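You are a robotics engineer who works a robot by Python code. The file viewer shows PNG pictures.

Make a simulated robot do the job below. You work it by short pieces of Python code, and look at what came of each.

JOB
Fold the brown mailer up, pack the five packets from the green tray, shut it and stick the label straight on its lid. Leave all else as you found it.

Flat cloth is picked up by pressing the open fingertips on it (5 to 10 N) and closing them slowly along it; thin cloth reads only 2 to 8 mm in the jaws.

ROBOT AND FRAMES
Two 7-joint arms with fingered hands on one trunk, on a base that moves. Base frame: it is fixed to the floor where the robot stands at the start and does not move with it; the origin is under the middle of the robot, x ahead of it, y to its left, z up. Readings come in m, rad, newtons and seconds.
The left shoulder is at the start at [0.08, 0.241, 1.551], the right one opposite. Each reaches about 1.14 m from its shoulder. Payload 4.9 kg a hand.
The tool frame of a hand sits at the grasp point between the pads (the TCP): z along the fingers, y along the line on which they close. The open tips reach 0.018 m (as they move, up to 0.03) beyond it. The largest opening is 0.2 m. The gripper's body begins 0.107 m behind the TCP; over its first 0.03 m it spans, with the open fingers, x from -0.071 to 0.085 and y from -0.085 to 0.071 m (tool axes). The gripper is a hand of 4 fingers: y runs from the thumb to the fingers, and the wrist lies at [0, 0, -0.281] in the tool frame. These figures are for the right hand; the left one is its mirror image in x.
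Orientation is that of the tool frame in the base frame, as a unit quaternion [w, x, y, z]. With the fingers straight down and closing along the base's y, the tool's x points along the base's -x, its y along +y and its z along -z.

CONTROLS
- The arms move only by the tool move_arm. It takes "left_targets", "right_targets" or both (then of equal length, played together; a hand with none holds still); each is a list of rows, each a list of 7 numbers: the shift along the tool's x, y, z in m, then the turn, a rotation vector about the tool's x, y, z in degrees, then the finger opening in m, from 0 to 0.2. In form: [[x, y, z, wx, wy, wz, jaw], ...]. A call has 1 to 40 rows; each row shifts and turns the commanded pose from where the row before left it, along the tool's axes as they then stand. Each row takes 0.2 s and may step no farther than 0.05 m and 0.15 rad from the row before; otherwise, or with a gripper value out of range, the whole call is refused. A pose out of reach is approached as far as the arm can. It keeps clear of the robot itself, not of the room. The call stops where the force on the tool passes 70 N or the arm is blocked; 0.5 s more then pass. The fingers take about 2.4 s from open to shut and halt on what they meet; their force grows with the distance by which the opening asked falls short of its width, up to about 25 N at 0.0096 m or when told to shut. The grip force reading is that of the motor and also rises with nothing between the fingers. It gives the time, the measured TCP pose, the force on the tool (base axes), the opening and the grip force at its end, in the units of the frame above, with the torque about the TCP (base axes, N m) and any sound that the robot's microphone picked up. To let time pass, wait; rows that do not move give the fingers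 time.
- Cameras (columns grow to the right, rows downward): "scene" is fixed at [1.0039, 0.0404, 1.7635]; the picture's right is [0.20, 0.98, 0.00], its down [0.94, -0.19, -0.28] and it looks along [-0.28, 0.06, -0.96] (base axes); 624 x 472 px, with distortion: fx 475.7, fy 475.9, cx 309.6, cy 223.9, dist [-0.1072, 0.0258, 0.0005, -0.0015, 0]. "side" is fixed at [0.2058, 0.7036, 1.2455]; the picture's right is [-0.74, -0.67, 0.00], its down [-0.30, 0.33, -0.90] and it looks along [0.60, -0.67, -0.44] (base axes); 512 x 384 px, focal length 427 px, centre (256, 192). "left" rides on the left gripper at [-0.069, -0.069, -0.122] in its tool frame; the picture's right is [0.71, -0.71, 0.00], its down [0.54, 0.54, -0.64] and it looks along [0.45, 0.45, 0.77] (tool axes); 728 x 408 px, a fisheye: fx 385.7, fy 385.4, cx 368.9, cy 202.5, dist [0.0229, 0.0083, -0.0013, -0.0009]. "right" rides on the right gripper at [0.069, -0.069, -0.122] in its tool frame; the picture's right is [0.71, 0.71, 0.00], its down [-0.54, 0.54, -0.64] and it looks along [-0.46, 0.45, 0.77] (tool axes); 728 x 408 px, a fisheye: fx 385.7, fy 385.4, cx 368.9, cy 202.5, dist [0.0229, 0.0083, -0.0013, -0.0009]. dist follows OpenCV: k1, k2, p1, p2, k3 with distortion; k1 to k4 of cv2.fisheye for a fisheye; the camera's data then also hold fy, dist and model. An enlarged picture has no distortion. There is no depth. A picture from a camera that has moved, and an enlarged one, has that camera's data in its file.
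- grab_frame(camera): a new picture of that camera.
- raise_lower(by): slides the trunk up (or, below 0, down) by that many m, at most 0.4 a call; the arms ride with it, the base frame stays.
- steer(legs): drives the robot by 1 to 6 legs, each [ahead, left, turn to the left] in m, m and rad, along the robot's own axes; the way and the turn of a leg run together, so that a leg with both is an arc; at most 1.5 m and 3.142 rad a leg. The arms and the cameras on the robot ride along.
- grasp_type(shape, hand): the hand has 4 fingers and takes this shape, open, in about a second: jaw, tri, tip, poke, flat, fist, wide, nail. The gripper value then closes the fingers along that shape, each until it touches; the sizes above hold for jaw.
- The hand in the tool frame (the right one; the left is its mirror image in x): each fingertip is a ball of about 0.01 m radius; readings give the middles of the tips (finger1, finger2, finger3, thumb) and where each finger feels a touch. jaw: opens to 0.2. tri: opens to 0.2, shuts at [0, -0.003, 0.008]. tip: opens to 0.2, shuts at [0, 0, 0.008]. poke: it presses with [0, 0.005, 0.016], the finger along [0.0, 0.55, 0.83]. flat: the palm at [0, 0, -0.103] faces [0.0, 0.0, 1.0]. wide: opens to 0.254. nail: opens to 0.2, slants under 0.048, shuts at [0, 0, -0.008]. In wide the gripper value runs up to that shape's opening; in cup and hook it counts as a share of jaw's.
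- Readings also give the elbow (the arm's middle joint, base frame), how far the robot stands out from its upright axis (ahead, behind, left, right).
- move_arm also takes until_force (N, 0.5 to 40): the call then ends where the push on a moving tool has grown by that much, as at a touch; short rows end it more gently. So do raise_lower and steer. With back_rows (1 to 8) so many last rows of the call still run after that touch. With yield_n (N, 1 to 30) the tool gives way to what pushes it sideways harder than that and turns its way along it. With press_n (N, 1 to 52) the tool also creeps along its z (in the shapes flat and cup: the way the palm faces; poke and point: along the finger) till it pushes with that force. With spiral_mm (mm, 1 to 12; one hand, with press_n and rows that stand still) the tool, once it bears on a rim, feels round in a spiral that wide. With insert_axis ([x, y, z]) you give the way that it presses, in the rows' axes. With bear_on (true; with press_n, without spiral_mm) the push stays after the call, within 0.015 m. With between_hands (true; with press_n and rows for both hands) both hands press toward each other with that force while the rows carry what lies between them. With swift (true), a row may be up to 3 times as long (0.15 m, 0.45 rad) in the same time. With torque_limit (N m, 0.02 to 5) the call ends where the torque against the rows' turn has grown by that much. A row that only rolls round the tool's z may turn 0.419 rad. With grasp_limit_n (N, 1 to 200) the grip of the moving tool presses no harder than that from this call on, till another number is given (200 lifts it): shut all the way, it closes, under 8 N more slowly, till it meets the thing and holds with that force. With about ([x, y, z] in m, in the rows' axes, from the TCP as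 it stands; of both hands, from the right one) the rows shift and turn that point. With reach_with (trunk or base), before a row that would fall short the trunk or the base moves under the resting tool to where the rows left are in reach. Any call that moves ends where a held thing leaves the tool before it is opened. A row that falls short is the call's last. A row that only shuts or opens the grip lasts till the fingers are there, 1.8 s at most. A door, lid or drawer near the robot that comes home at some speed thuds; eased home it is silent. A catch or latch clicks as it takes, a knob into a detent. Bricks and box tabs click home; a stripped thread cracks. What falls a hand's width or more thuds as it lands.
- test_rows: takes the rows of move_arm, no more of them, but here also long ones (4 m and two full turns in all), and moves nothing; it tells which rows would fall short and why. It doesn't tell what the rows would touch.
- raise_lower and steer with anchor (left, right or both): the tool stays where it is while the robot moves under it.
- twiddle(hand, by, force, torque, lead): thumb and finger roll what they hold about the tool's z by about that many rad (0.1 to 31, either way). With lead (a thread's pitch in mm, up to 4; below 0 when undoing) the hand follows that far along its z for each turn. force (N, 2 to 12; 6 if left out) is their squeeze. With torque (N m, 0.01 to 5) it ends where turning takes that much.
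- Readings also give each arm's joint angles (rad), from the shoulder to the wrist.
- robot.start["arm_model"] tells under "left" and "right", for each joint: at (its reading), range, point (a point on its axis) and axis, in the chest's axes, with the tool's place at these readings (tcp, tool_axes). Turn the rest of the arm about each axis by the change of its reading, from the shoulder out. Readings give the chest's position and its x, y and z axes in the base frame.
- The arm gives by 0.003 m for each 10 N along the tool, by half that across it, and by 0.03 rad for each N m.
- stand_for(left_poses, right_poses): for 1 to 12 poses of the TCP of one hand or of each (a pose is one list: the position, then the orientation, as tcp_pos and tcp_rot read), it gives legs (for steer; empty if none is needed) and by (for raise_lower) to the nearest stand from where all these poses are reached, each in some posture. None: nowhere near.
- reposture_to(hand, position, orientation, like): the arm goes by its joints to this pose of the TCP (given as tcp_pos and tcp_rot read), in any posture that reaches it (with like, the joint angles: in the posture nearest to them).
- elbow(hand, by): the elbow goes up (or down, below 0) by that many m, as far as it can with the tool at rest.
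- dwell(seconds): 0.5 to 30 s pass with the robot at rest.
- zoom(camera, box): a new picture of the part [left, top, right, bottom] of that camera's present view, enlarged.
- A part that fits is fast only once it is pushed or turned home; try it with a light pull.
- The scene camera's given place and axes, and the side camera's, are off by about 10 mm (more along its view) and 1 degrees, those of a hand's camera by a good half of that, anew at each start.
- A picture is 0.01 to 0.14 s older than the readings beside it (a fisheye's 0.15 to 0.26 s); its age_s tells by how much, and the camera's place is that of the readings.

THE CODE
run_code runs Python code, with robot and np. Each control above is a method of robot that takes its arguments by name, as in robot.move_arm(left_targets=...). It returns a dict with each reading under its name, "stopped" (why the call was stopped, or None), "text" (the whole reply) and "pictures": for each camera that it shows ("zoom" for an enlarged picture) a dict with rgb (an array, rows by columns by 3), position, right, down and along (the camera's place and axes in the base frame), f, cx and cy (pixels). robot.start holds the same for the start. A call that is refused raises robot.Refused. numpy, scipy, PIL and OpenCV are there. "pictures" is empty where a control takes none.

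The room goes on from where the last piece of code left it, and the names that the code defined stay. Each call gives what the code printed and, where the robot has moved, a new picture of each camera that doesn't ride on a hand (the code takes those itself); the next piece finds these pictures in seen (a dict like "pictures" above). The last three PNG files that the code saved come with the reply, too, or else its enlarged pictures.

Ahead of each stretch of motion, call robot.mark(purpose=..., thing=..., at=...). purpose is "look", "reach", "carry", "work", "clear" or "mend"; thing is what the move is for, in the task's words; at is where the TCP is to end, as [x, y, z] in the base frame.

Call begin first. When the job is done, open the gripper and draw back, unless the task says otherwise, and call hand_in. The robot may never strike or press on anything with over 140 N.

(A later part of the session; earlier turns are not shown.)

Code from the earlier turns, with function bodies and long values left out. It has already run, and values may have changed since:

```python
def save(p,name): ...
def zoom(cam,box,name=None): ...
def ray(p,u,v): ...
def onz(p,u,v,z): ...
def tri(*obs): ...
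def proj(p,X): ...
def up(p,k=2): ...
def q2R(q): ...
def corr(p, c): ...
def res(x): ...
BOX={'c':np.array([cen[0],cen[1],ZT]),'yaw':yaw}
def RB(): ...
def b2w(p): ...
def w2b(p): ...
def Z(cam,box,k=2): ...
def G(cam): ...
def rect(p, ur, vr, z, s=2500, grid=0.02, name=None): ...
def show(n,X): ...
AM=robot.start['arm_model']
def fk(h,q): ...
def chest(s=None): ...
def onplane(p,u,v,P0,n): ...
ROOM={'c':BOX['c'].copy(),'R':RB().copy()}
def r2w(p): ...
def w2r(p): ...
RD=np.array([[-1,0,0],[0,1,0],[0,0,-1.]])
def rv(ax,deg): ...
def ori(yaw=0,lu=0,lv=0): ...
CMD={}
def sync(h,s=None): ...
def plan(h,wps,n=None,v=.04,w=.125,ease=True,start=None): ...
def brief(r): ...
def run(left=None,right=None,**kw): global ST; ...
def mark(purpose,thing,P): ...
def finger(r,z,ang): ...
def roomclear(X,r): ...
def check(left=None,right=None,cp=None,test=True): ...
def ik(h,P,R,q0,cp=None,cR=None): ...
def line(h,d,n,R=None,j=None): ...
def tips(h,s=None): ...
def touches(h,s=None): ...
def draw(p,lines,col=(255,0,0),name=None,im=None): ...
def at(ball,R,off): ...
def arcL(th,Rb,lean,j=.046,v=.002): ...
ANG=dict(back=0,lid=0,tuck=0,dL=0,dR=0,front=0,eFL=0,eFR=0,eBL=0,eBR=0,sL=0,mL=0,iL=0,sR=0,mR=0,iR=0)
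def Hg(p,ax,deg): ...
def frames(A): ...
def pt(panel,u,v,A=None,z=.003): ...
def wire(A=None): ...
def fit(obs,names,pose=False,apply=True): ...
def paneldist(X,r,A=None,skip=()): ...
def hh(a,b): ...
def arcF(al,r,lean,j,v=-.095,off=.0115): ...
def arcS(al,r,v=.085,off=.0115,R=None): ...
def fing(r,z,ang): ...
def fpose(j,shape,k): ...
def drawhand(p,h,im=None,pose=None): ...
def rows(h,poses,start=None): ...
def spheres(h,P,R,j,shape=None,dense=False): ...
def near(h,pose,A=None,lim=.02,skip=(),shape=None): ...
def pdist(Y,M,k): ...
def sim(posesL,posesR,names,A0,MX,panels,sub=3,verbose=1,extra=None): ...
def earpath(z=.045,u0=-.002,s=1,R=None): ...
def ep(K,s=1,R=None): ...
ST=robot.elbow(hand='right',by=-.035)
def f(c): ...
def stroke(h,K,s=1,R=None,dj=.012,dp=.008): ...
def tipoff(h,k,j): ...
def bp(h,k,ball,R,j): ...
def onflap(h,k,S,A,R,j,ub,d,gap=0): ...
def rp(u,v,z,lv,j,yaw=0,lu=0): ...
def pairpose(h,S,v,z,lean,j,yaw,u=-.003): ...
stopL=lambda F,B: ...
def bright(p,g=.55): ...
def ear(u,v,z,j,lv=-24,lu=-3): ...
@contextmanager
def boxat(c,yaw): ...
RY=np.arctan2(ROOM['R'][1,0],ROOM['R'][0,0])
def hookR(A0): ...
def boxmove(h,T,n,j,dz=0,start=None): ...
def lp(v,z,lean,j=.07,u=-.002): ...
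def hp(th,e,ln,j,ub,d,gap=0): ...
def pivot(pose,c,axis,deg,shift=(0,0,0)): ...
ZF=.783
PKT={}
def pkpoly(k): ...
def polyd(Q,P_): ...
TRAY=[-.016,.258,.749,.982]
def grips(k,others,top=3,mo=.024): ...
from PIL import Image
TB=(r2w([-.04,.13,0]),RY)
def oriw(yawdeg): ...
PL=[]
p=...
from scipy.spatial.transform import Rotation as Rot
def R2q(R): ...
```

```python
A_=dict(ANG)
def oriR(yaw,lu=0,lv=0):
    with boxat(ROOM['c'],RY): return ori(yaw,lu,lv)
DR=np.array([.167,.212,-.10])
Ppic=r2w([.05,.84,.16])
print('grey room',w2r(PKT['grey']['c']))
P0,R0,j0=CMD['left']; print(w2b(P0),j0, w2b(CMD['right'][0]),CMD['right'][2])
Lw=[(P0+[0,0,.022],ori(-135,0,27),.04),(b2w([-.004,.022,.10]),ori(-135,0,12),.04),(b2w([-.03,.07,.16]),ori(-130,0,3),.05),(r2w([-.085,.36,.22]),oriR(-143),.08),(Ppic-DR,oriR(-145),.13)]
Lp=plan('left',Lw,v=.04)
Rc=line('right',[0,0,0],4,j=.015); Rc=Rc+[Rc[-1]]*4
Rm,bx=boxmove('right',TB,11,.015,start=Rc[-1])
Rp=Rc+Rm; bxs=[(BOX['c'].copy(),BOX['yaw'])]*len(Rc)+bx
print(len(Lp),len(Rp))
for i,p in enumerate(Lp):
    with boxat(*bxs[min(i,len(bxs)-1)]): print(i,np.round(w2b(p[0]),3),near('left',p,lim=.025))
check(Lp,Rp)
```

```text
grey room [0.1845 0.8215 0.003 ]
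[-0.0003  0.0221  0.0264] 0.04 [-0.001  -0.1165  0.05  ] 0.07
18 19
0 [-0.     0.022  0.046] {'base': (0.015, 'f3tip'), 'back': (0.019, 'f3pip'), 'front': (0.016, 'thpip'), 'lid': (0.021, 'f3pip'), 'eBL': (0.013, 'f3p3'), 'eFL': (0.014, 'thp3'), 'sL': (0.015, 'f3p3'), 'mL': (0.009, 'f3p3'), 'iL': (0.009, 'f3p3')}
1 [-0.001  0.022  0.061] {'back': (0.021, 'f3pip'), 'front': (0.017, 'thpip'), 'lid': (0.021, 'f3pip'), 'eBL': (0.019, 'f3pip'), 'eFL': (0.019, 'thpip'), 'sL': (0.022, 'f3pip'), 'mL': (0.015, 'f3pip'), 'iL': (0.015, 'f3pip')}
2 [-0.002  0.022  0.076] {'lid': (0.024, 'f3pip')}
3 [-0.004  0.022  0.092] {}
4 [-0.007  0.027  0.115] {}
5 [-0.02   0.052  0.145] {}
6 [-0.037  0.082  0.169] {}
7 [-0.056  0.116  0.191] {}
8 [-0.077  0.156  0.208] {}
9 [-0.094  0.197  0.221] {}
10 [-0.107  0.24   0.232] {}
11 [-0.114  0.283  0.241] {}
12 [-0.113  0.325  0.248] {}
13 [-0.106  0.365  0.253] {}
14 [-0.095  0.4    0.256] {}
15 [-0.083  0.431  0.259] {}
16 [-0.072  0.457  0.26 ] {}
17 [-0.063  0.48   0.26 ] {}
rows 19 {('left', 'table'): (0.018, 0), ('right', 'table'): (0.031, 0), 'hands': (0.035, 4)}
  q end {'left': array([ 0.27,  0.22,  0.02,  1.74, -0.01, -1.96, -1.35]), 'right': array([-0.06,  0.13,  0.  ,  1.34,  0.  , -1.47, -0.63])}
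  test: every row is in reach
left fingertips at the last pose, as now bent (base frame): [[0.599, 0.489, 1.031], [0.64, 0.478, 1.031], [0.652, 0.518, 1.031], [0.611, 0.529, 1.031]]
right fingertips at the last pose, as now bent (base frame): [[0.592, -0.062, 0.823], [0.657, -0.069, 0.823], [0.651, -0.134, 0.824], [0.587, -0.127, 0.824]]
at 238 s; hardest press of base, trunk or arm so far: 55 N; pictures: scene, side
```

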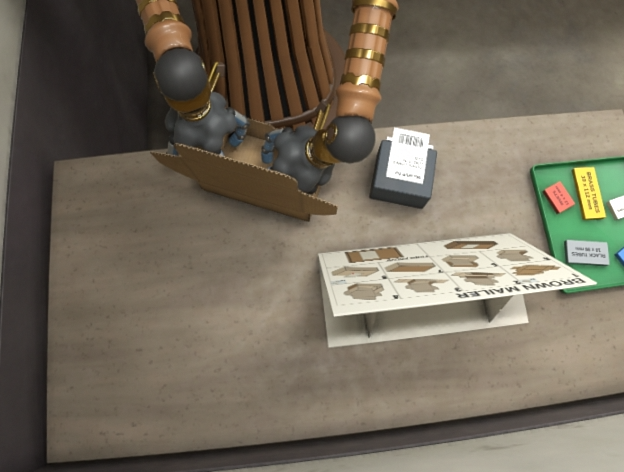

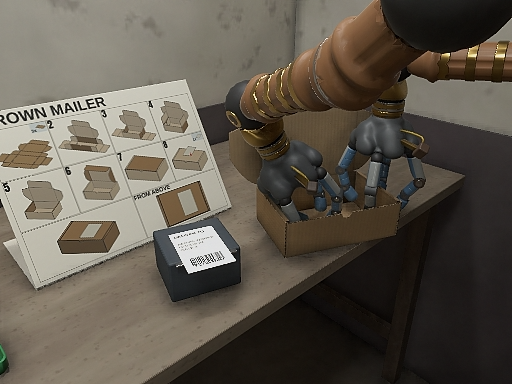

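```python
mark('carry','brown mailer',Rp[-1][0])
r=run(Lp,Rp,grasp_limit_n=20)
if not r['stopped']:
    BOX['c']=np.array(TB[0]); BOX['yaw']=TB[1]
p=Z('side',[230,100,470,280]); draw(p,wire(),name='a1.png')
p=Z('scene',[110,80,370,277]); draw(p,wire(),name='a2.png')
p=up(G('right')); draw(p,wire(),name='a3.png')
```

```text
t 243.2 stopped None
left box [-0.2046  0.4147  0.2589] err [-0.0005 -0.0006 -0.0011] 0.2deg F [0.7 0.  0.3] w 0.1297 gf 0.0 elbow(room) [-0.47  0.48  0.42]
right box [ 0.0795 -0.1155  0.0514] err [-0.0001 -0.0007  0.0014] 0.4deg F [-0.3  0.1 -0.5] w 0.0193 gf 10.9 elbow(room) [-0.45 -0.05  0.41]
  > right_touch: [[0.0112, -0.0037, 0.0067], [-0.0042, 0.0109, 0.0056], [-0.0108, 0.0055, 0.0069], [0.0051, -0.0103, 0.0059]]
  > left joints allow a turn about the tool's z of: [2.618, -4.363]
  > right joints allow a turn about the tool's z of: [3.665, -2.443]
  > hardest press of base, trunk or arm so far: 55 N
  > stops so far: 1
at 243 s; hardest press of base, trunk or arm so far: 55 N; pictures: scene, side, a1.png, a2.png, a3.png
```

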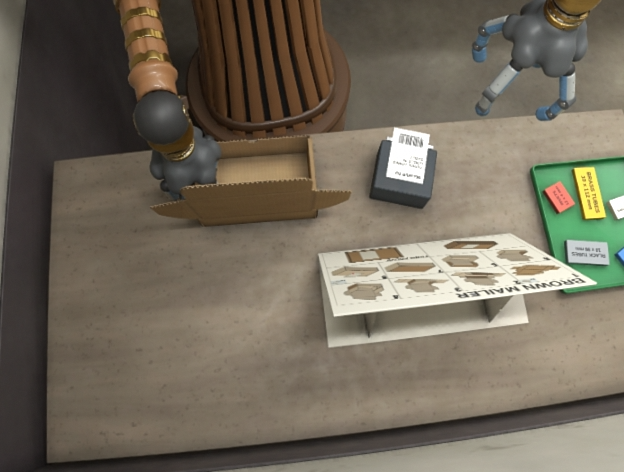

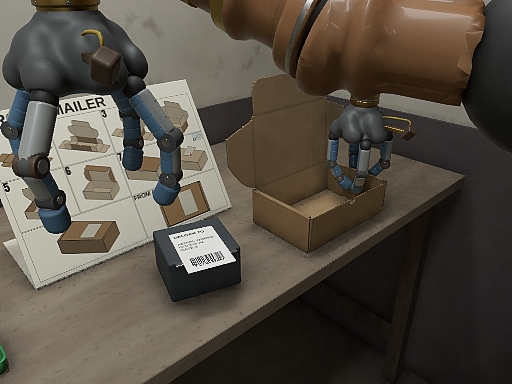

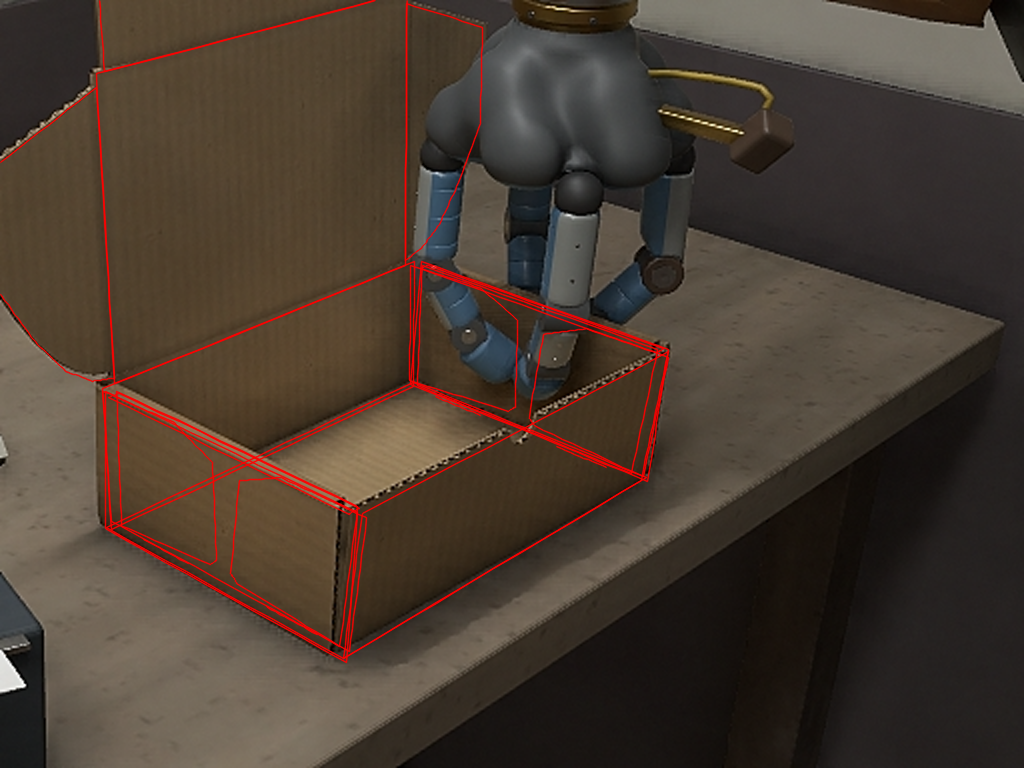

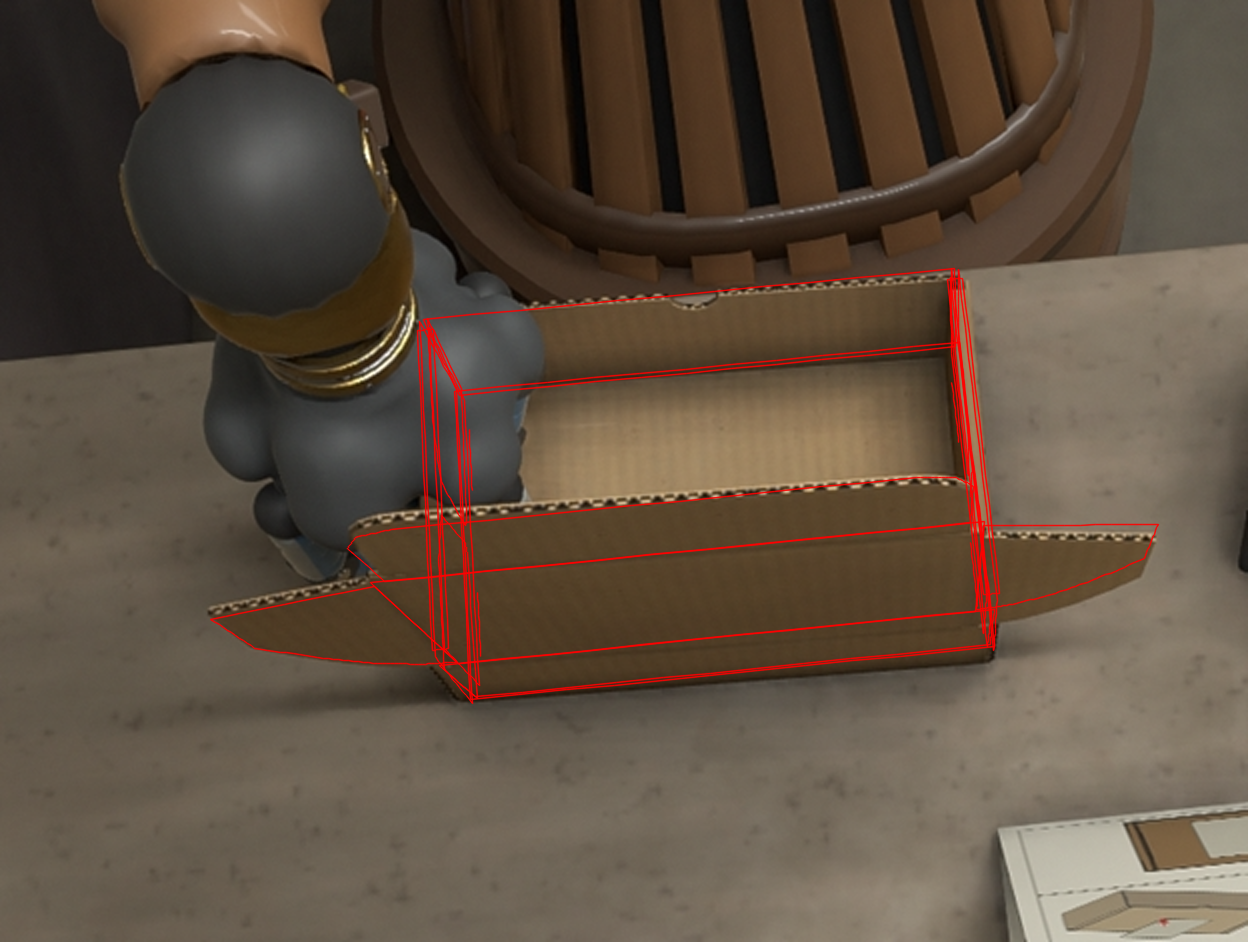

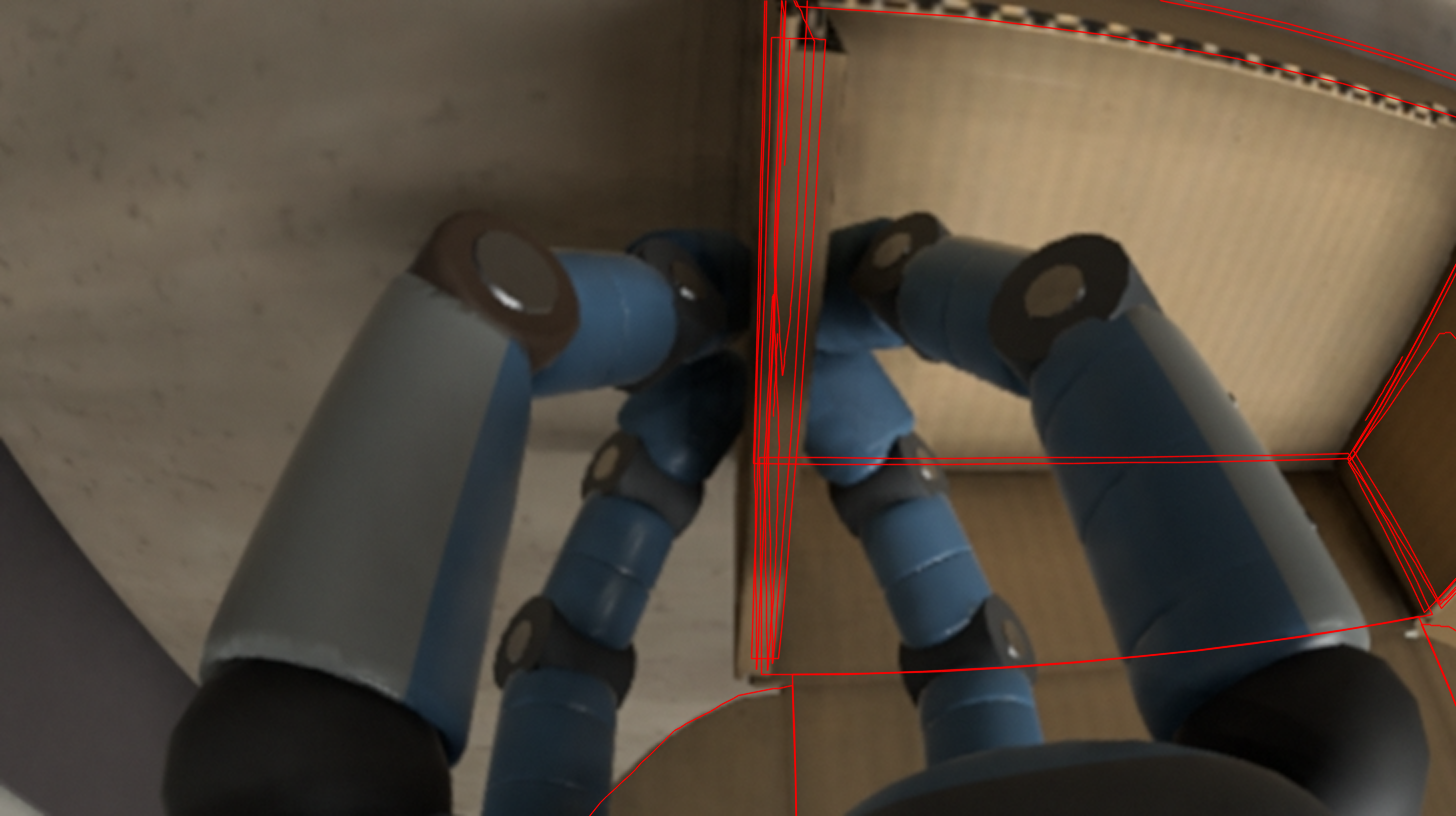

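```python
cpN=chest()[0]+DR
for Pb,R in[([-.02,-.25,.15],ori(45)),([-.02,-.25,.2],ori(45,-12,0)),([-.02,-.25,.2],ori(45,-12,8)),([-.02,-.26,.16],ori(20,-15,0))]:
    q=ST['right_joint angles']
    for cp in(chest()[0],chest()[0]+[DR[0],DR[1],0],cpN):
        for _ in range(2): q,e,pts=ik('right',b2w(Pb),R,q,cp=cp,cR=np.eye(3))
        print(Pb,np.round(q,2),e,np.round(w2r(pts[3]),2))
P0,R0,j0=CMD['right']
Rp=line('right',[0,0,0],1,j=.06)*3
Rp+=plan('right',[(b2w([-.002,-.1165,.095]),ori(-45),.06),(b2w([-.015,-.16,.14]),ori(-20,-4,0),.07),(b2w([-.02,-.25,.17]),ori(45,-12,0),.1)],start=Rp[-1],w=.145)
for i,p in enumerate(Rp): print(i,np.round(w2b(p[0]),3),near('right',p,lim=.02))
check(None,Rp,test=False)
```

```text
[-0.02, -0.25, 0.15] [ 0.18  0.06  0.04  1.66 -0.   -1.73 -2.47] 0 [-0.47 -0.07  0.41]
[-0.02, -0.25, 0.15] [-0.08 -0.06  0.84  1.78  0.04 -1.74 -3.  ] 0 [-0.39  0.13  0.4 ]
[-0.02, -0.25, 0.15] [-0.94 -0.42  1.42  1.98  0.43 -1.88 -2.59] 0 [-0.45 -0.01  0.34]
[-0.02, -0.25, 0.2] [ 0.13 -0.05  0.09  1.9   0.03 -1.64 -2.47] 0 [-0.52 -0.07  0.4 ]
[-0.02, -0.25, 0.2] [ 0.14 -0.16  0.66  1.97  0.23 -1.68 -3.  ] 0 [-0.44  0.14  0.4 ]
[-0.02, -0.25, 0.2] [-0.02 -0.09  0.87  2.15  0.22 -1.93 -3.  ] 0 [-0.4   0.13  0.3 ]
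[-0.02, -0.25, 0.2] [ 0.05 -0.06  0.08  1.9  -0.13 -1.63 -2.41] 0 [-0.53 -0.07  0.4 ]
[-0.02, -0.25, 0.2] [ 0.48 -0.19  0.29  2.02  0.07 -1.58 -3.  ] 0 [-0.44  0.17  0.4 ]
[-0.02, -0.25, 0.2] [ 0.38 -0.13  0.41  2.21  0.07 -1.84 -3.  ] 0 [-0.42  0.15  0.3 ]
[-0.02, -0.26, 0.16] [ 0.13 -0.1   0.11  1.83  0.05 -1.48 -2.06] 0 [-0.54 -0.07  0.4 ]
[-0.02, -0.26, 0.16] [ 0.66 -0.15  0.24  1.88  0.22 -1.55 -2.7 ] 0 [-0.42  0.17  0.4 ]
[-0.02, -0.26, 0.16] [ 0.81 -0.1   0.12  2.08  0.21 -1.8  -2.68] 0 [-0.4   0.16  0.3 ]
0 [-0.001 -0.117  0.05 ] {'front': (0.019, 'f1pip'), 'lid': (0.017, 'f2pip'), 'eBR': (0.014, 'f3tip'), 'eFR': (0.014, 'thtip'), 'sR': (0.011, 'thtip'), 'mR': (0.018, 'f3dip'), 'iR': (0.013, 'f1tip')}
1 [-0.001 -0.117  0.05 ] {'front': (0.019, 'f1pip'), 'lid': (0.017, 'f2pip'), 'eBR': (0.014, 'f3tip'), 'eFR': (0.014, 'thtip'), 'sR': (0.011, 'thtip'), 'mR': (0.018, 'f3dip'), 'iR': (0.013, 'f1tip')}
2 [-0.001 -0.117  0.05 ] {'front': (0.019, 'f1pip'), 'lid': (0.017, 'f2pip'), 'eBR': (0.014, 'f3tip'), 'eFR': (0.014, 'thtip'), 'sR': (0.011, 'thtip'), 'mR': (0.018, 'f3dip'), 'iR': (0.013, 'f1tip')}
3 [-0.001 -0.116  0.07 ] {'lid': (0.019, 'f2pip'), 'eBR': (0.014, 'f3tip'), 'eFR': (0.014, 'thtip'), 'sR': (0.011, 'thtip'), 'mR': (0.014, 'f3d2'), 'iR': (0.013, 'f2tip')}
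4 [-0.002 -0.116  0.089] {'eBR': (0.015, 'f3tip'), 'eFR': (0.015, 'thtip'), 'sR': (0.012, 'f3tip'), 'mR': (0.012, 'f3tip'), 'iR': (0.014, 'f2tip')}
5 [-0.003 -0.117  0.102] {'sR': (0.017, 'f3tip'), 'mR': (0.017, 'f1tip'), 'iR': (0.017, 'f1tip')}
6 [-0.005 -0.124  0.114] {}
7 [-0.009 -0.136  0.126] {}
8 [-0.013 -0.152  0.136] {}
9 [-0.016 -0.165  0.143] {}
10 [-0.017 -0.177  0.149] {}
11 [-0.018 -0.189  0.154] {}
12 [-0.02  -0.201  0.159] {}
13 [-0.02  -0.212  0.163] {}
14 [-0.021 -0.221  0.166] {}
15 [-0.021 -0.229  0.168] {}
16 [-0.021 -0.236  0.169] {}
17 [-0.021 -0.241  0.17 ] {}
18 [-0.02  -0.246  0.17 ] {}
19 [-0.02 -0.25  0.17] {}
rows 20 {('right', 'table'): (0.031, 0), 'hands': (0.377, 5)}
  q end {'left': array([ 0.28,  0.22, -0.  ,  1.75, -0.  , -1.96, -1.34]), 'right': array([ 0.2 , -0.06,  0.02,  1.84,  0.03, -1.57, -2.48])}
at 243 s; hardest press of base, trunk or arm so far: 55 N; pictures: none, as the robot has not moved
```

```python
Rp=line('right',[0,0,0],1,j=.06)*3
Rp+=plan('right',[(b2w([-.002,-.1165,.098]),ori(-45),.06),(b2w([-.012,-.16,.135]),ori(-40,-4,0),.07),(b2w([-.02,-.25,.15]),ori(-30,-10,0),.1)],start=Rp[-1])
for i,p in enumerate(Rp): print(i,np.round(w2b(p[0]),3),near('right',p,lim=.012))
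mark('clear','brown mailer',Rp[-1][0])
r=run(None,Rp,grasp_limit_n=200)
p=Z('side',[230,100,470,280]); draw(p,wire(),name='a1.png')
p=up(G('right')); save(p,'a3.png')
```

```text
0 [-0.001 -0.117  0.05 ] {'sR': (0.011, 'thtip')}
1 [-0.001 -0.117  0.05 ] {'sR': (0.011, 'thtip')}
2 [-0.001 -0.117  0.05 ] {'sR': (0.011, 'thtip')}
3 [-0.001 -0.116  0.074] {'sR': (0.011, 'thtip')}
4 [-0.003 -0.118  0.103] {}
5 [-0.011 -0.154  0.133] {}
6 [-0.016 -0.193  0.144] {}
7 [-0.019 -0.226  0.149] {}
8 [-0.02 -0.25  0.15] {}
t 246.5 stopped None
left box [-0.0558  0.4815  0.2593] err [-0.0007 -0.0009 -0.0007] 0.2deg F [-0.6 -0.5  0.2] w 0.1297 gf 0.0 elbow(room) [-0.47  0.48  0.42]
right box [-0.0177 -0.2504  0.1526] err [ 0.0023 -0.0007  0.0026] 0.5deg F [ 0.1 -0.4 -0.7] w 0.1001 gf 0.0 elbow(room) [-0.52 -0.07  0.4 ]
  > right joints allow a turn about the tool's z of: [4.189, -1.745]
  > hardest press of base, trunk or arm so far: 55 N
  > stops so far: 1
at 246 s; hardest press of base, trunk or arm so far: 55 N; pictures: scene, side, a1.png, a3.png
```

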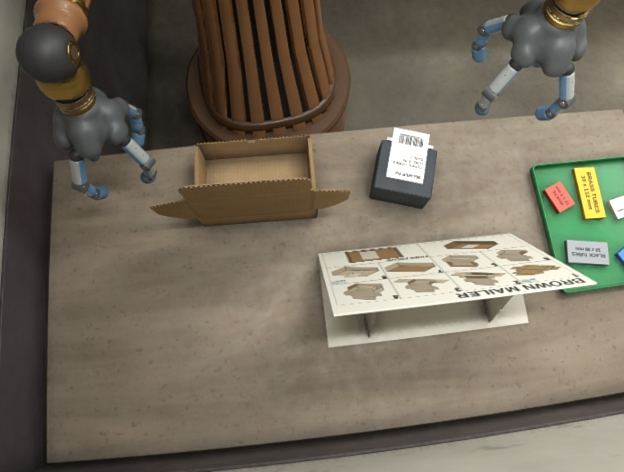

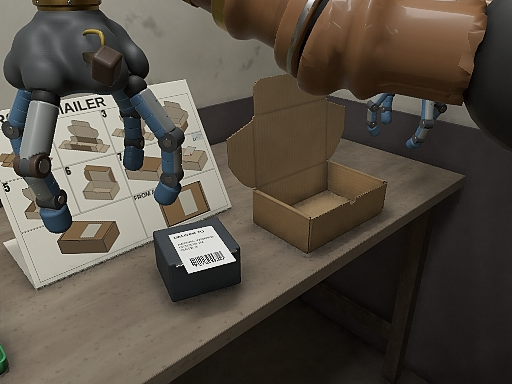

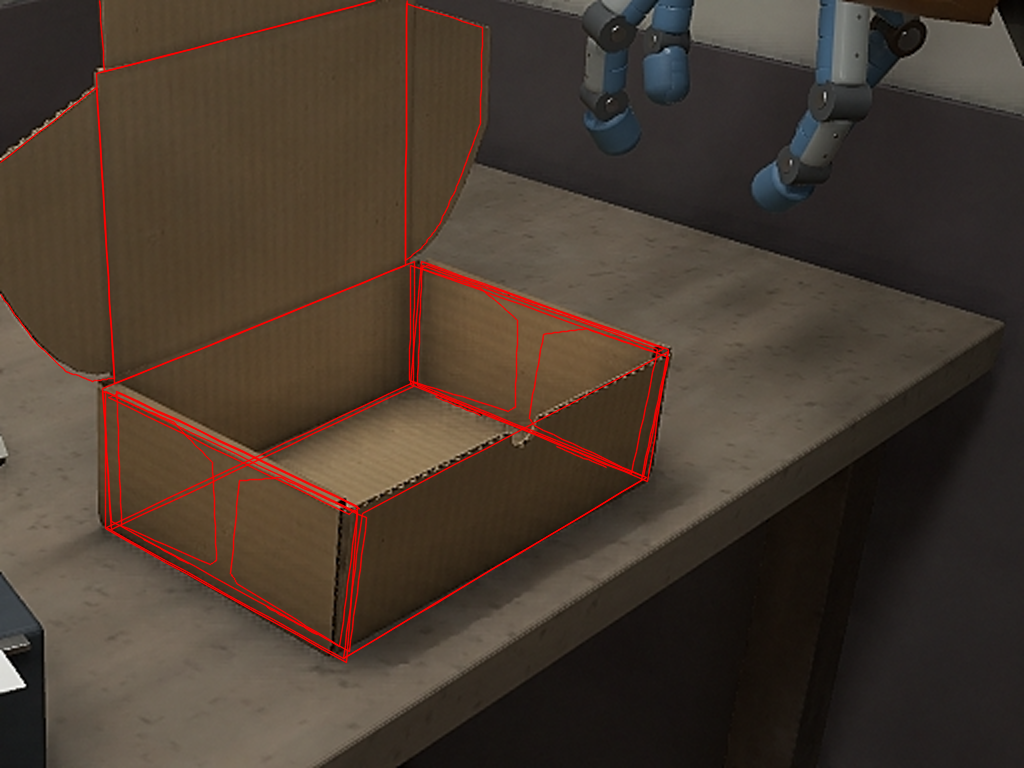

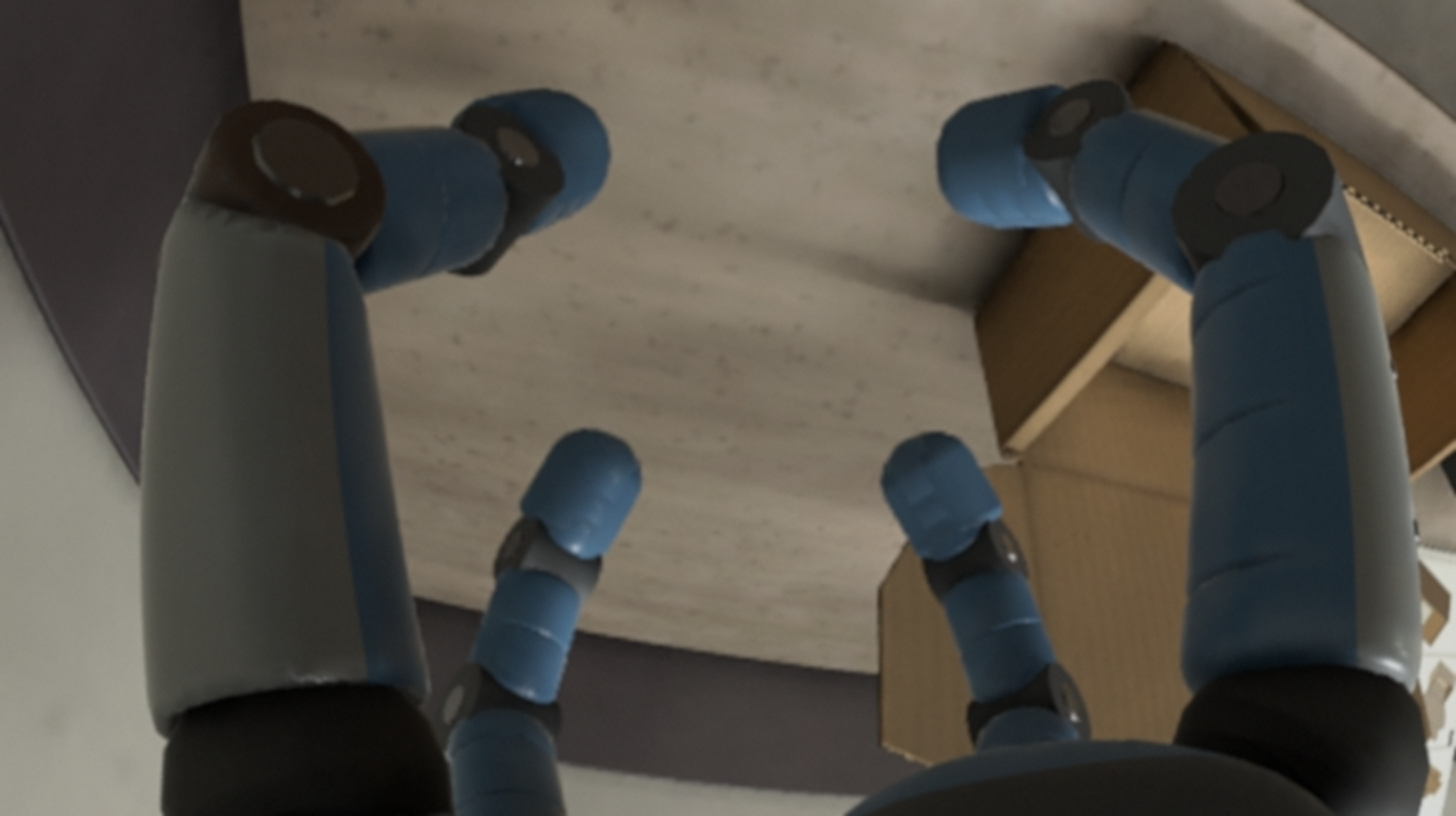

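```python
mark('reach','packets in the green tray',Ppic)
ST=robot.steer(legs=[[.167,.212,0]],anchor='right'); sync('left'); sync('right'); brief(ST); print(ST['robot x, y, heading'],ST['chest position'])
if not ST['stopped']:
    ST=robot.raise_lower(by=round(1.53-ST['chest position'][2],3),anchor='right'); sync('left'); sync('right'); brief(ST); print(ST['robot x, y, heading'],ST['chest position'])
pL=up(G('left'))
def drawpk(p,im=None,keys=None):
    L=[]
    for k in (keys or PKT):
        Q=pkpoly(k); h=PKT[k]['h']; X=r2w(np.c_[Q,np.full(4,ZF-.78+h)]); L.append(w2b(np.vstack([X,X[:1]])))
    t=TRAY; X=r2w(np.array([[t[0],t[2],.003],[t[1],t[2],.003],[t[1],t[3],.003],[t[0],t[3],.003],[t[0],t[2],.003]])); L.append(w2b(X))
    return draw(p,L,im=im)
save(drawpk(pL),'a1.png')
```

```text
t 252.4 stopped None
left box [0.0884 0.7077 0.2591] err [0. 0. 0.] 0.0deg F [-0.7  0.6 -0.6] w 0.1297 gf 0.0 elbow(room) [-0.33  0.71  0.42]
right box [-0.0191 -0.2507  0.1532] err [0. 0. 0.] 0.0deg F [-0.6  1.1 -0.5] w 0.1001 gf 0.0 elbow(room) [-0.43  0.15  0.4 ]
  > hardest press of base, trunk or arm so far: 55 N
  > stops so far: 1
[0.1963, 0.3247, -0.002] [0.2044, 0.3241, 1.6303]
t 254.6 stopped None
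left box [0.0882 0.7085 0.1588] err [0. 0. 0.] 0.0deg F [ 0.2  0.2 -1. ] w 0.1298 gf 0.1 elbow(room) [-0.33  0.71  0.32]
right box [-0.0188 -0.2503  0.1533] err [0. 0. 0.] 0.0deg F [-0.   0.1  0.2] w 0.1001 gf 0.1 elbow(room) [-0.4   0.14  0.3 ]
  > hardest press of base, trunk or arm so far: 55 N
  > stops so far: 1
[0.1962, 0.3246, -0.002] [0.2041, 0.3255, 1.5306]
at 255 s; hardest press of base, trunk or arm so far: 55 N; pictures: scene, side, a1.png
```

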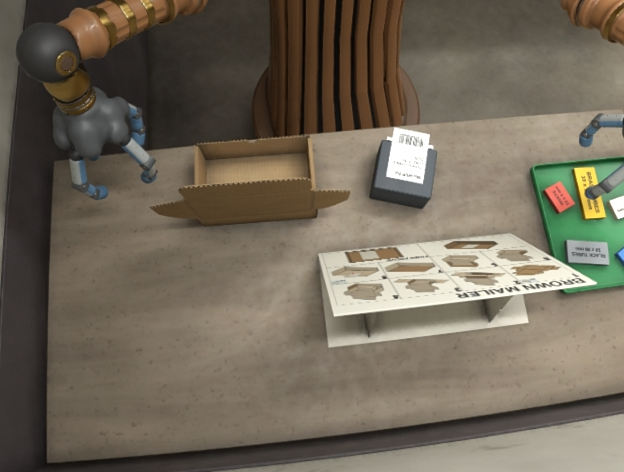

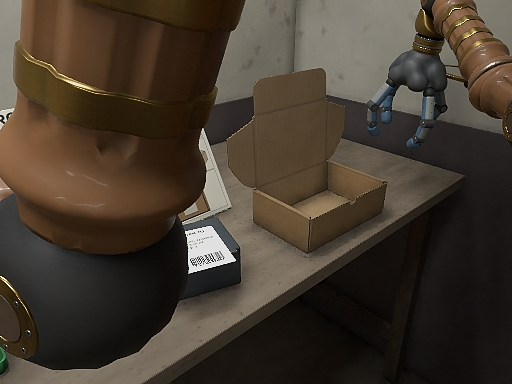

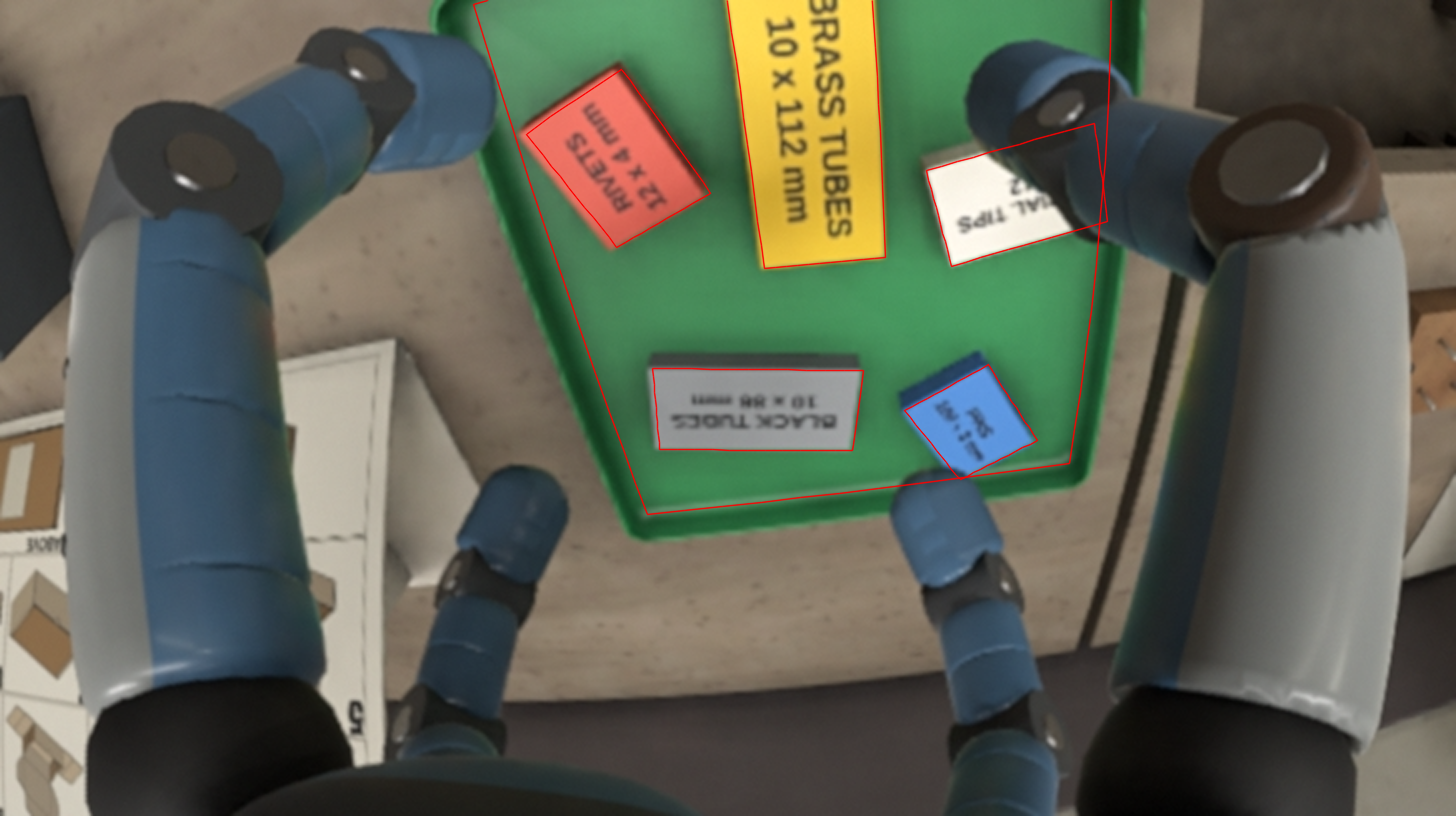

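```python
def hgt(p,top,bot,zf=ZF):
    B=onz(p,*bot,zf); o,d=ray(p,*top); t=((B-o)[:2]@d[:2])/(d[:2]@d[:2]); return (o+d*t)[2]-zf, w2r(B)
for nm,t,b in[('grey',(863,370),(858,355)),('grey',(652,368),(652,353)),('blue',(989,365),(980,351)),('blue',(906,410),(901,394)),('white',(927,169),(922,157)),('red',(621,69),(619,62))]:
    print(nm,hgt(pL,t,b))
zA=Z('left',[220,0,400,140]); save(drawpk(zA),'a1.png')
zB=Z('left',[400,140,600,280]); save(drawpk(zB),'a2.png')
allk=list(PKT)
print(grips('grey',[k for k in allk if k!='grey']))
```

```text
grey (np.float64(0.011547894451689689), array([0.168 , 0.8711, 0.003 ]))
grey (np.float64(0.010994436745193181), array([0.1517, 0.7783, 0.003 ]))
blue (np.float64(0.011670428072619532), array([0.1744, 0.9285, 0.003 ]))
blue (np.float64(0.011991454881656427), array([0.1945, 0.8901, 0.003 ]))
white (np.float64(0.011716397249464272), array([0.075 , 0.9044, 0.003 ]))
red (np.float64(0.006555002084155492), array([0.0189, 0.7966, 0.003 ]))
[(np.float64(0.0086), 45, np.float64(0.0), 0, np.float64(0.108), [0.049, 0.049, 0.049, 0.049]), (np.float64(0.0089), 45, np.float64(0.004), 0, np.float64(0.108), [0.049, 0.049, 0.049, 0.049]), (np.float64(0.0082), 45, np.float64(0.008), 0, np.float64(0.108), [0.049, 0.049, 0.049, 0.049])]
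at 255 s; hardest press of base, trunk or arm so far: 55 N; pictures: a1.png, a2.png
```

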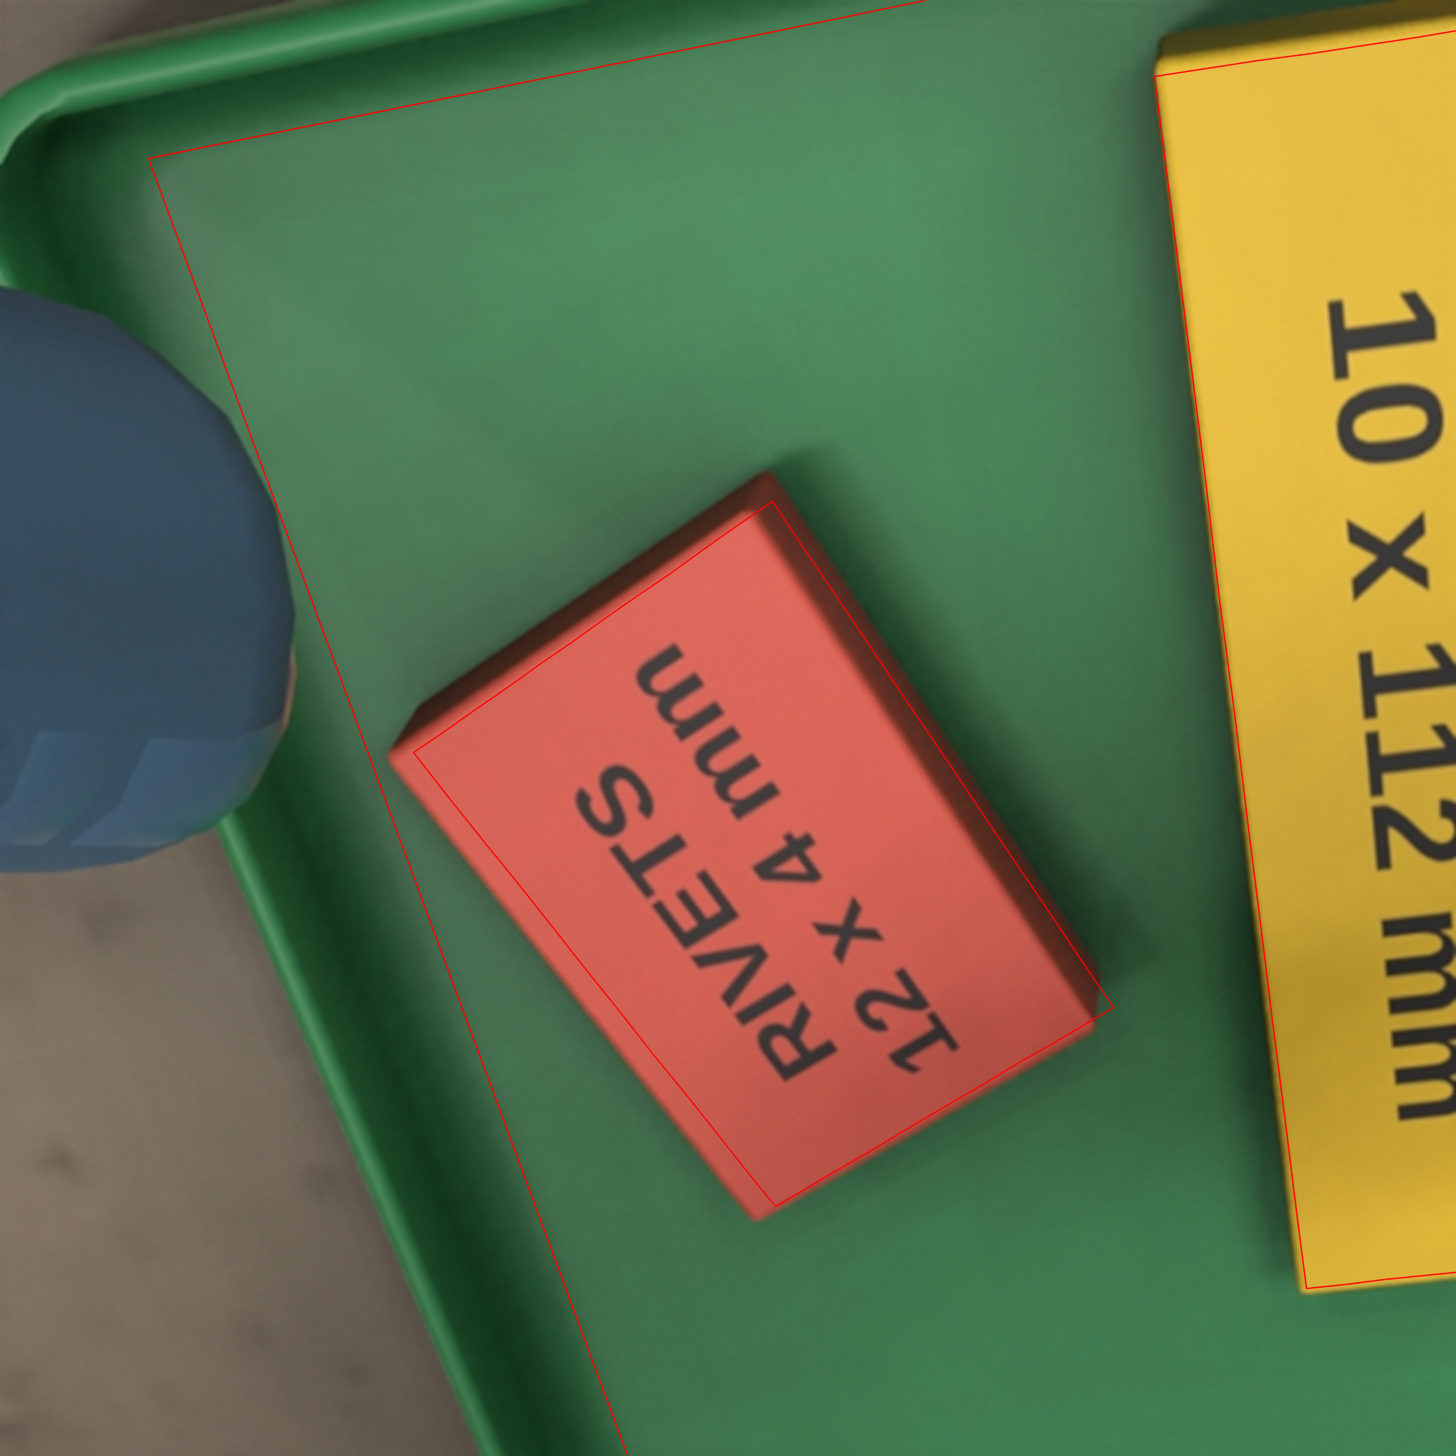

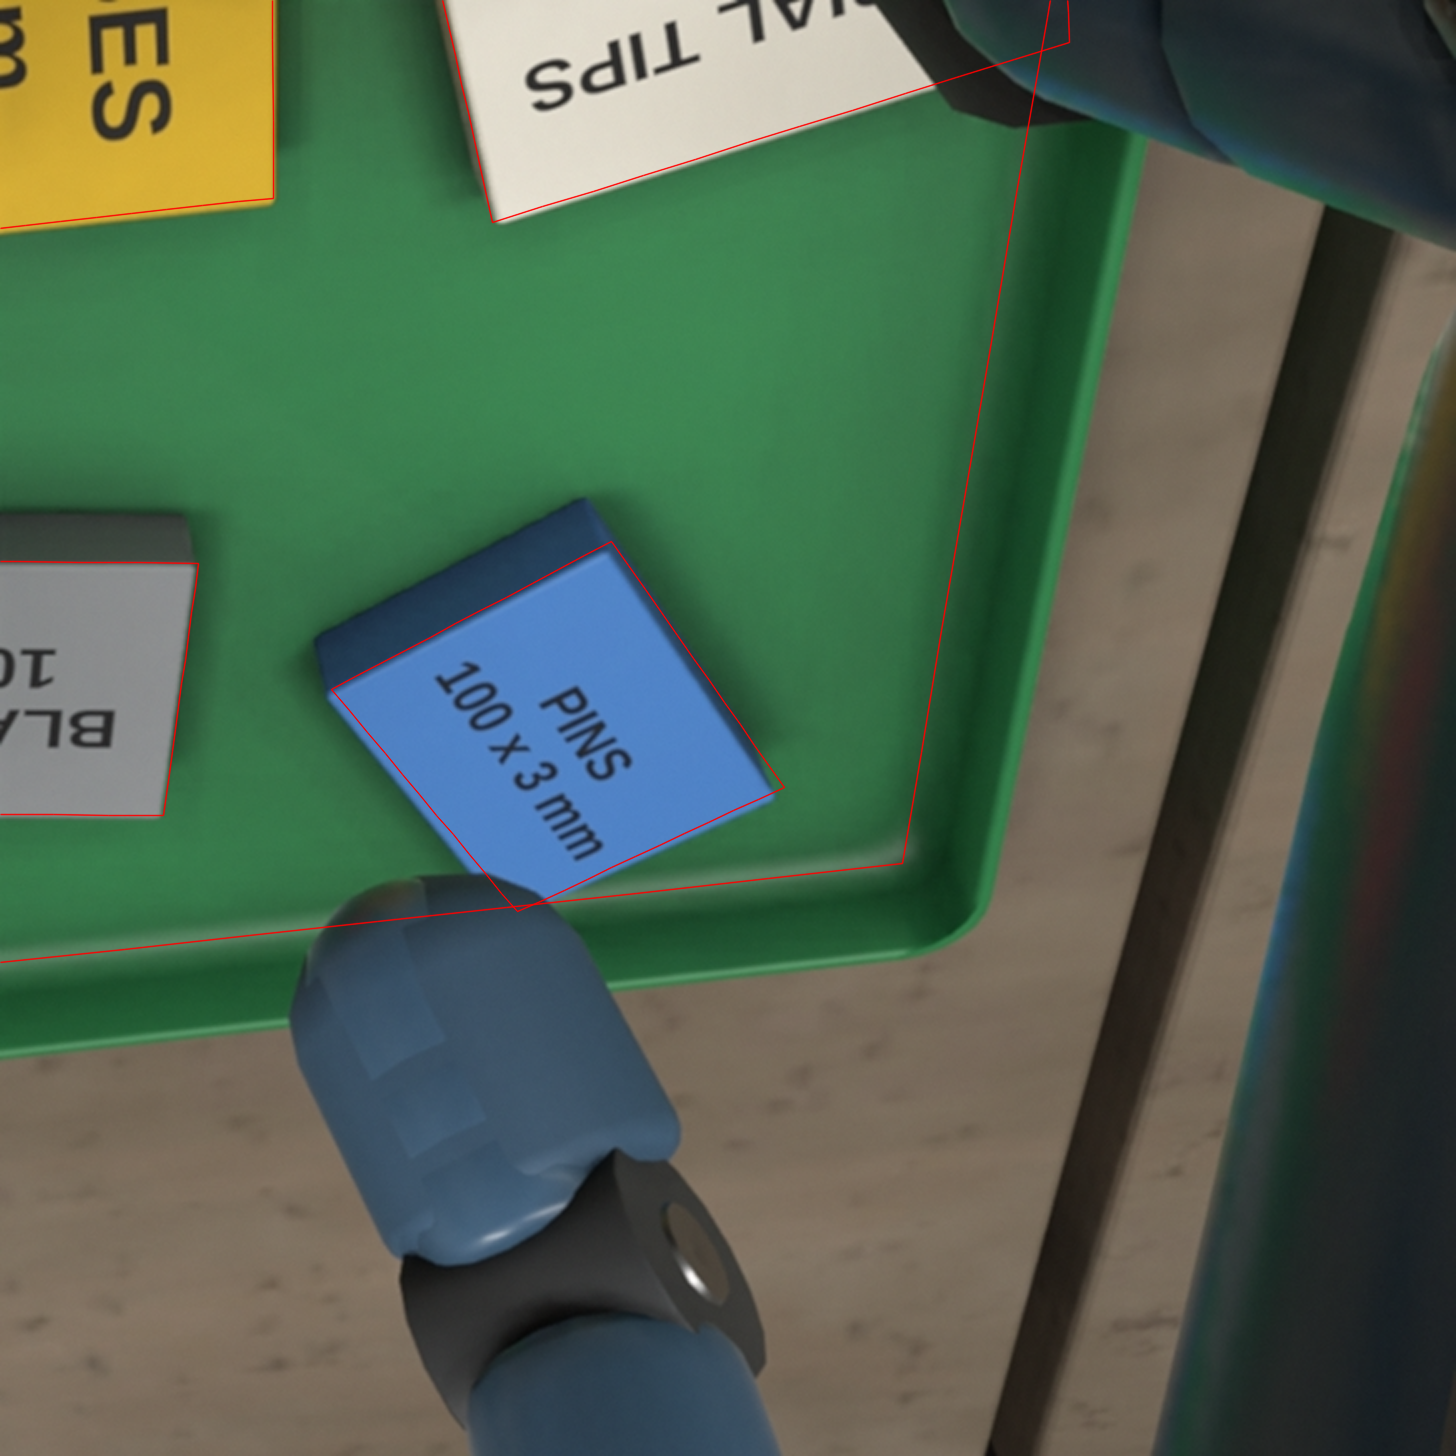

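```python
def setpk(k,P4):
    P4=np.array(P4); c=P4.mean(0); e1=(P4[1]-P4[0]+P4[2]-P4[3])/2; e2=(P4[3]-P4[0]+P4[2]-P4[1])/2
    a=(np.degrees(np.arctan2(e1[1],e1[0]))); a2=np.degrees(np.arctan2(e2[1],e2[0]))
    print(k,'old',np.round(PKT[k]['c'],4),round(PKT[k]['a'],1),'new',np.round(c,4),round(a,1),round(a2,1),np.linalg.norm(e1),np.linalg.norm(e2))
    PKT[k].update(c=np.r_[c[:2],ZF],a=a,L=np.linalg.norm(e1),W=np.linalg.norm(e2))
for k in PKT: PKT[k]['h']=.012
setpk('red',[onz(zA,*x,ZF+.012) for x in[(751,512),(1094,1024),(757,1220),(388,757)]])
b=[onz(zB,*x,ZF+.012) for x in[(609,550),(773,796),(328,696)]]
setpk('blue',[b[0],b[1],b[1]+b[2]-b[0],b[2]])
print('red h',hgt(zA,(751,512),(768,470)),hgt(zA,(388,757),(420,702)))
for z in(.797,.80,.803):
    print(z,[np.round(w2r(onz(zA,*x,z))[:2],4).tolist() for x in[(228,820),(492,1450),(100,85),(470,5)]],[np.round(w2r(onz(zB,*x,z))[:2],4).tolist() for x in[(10,1052),(880,955),(990,880),(1140,160)]])
print('floor edge',[np.round(w2r(onz(zA,*x,ZF))[:2],4).tolist() for x in[(330,850),(580,1450),(150,140),(700,15)]],[np.round(w2r(onz(zB,*x,ZF))[:2],4).tolist() for x in[(10,985),(880,885),(935,850),(1060,200)]])
zs=Z('scene',[510,145,624,300]); save(drawpk(zs),'a1.png')
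```

```text
red old [0.7931 0.6651 0.783 ] 16.2 new [0.7931 0.6631 0.795 ] 15.8 -74.3 0.05942104279866016 0.044679294875743264
blue old [0.9619 0.7835 0.783 ] 22.5 new [0.9622 0.7822 0.795 ] 21.4 -67.9 0.05864302489034912 0.04485243458217648
red h (np.float64(0.013440211859543472), array([0.0188, 0.7972, 0.003 ])) (np.float64(0.014901862060736515), array([0.0342, 0.7562, 0.003 ]))
0.797 [[0.0381, 0.738], [0.1139, 0.7388], [-0.0233, 0.7525], [-0.0235, 0.7854]] [[0.265, 0.8339], [0.2638, 0.9748], [0.2489, 0.9897], [0.1223, 0.9899]]
0.8 [[0.0371, 0.7393], [0.1121, 0.7401], [-0.0236, 0.7536], [-0.0238, 0.7862]] [[0.2616, 0.8342], [0.2603, 0.9734], [0.2456, 0.9882], [0.1204, 0.9884]]
0.803 [[0.0362, 0.7406], [0.1104, 0.7414], [-0.0238, 0.7548], [-0.024, 0.787]] [[0.2581, 0.8344], [0.2568, 0.9721], [0.2423, 0.9867], [0.1185, 0.9869]]
floor edge [[0.0473, 0.7413], [0.1241, 0.7435], [-0.0173, 0.7498], [-0.0182, 0.8015]] [[0.2639, 0.8348], [0.2626, 0.9791], [0.2557, 0.987], [0.1354, 0.9878]]
at 255 s; hardest press of base, trunk or arm so far: 55 N; pictures: a1.png
```

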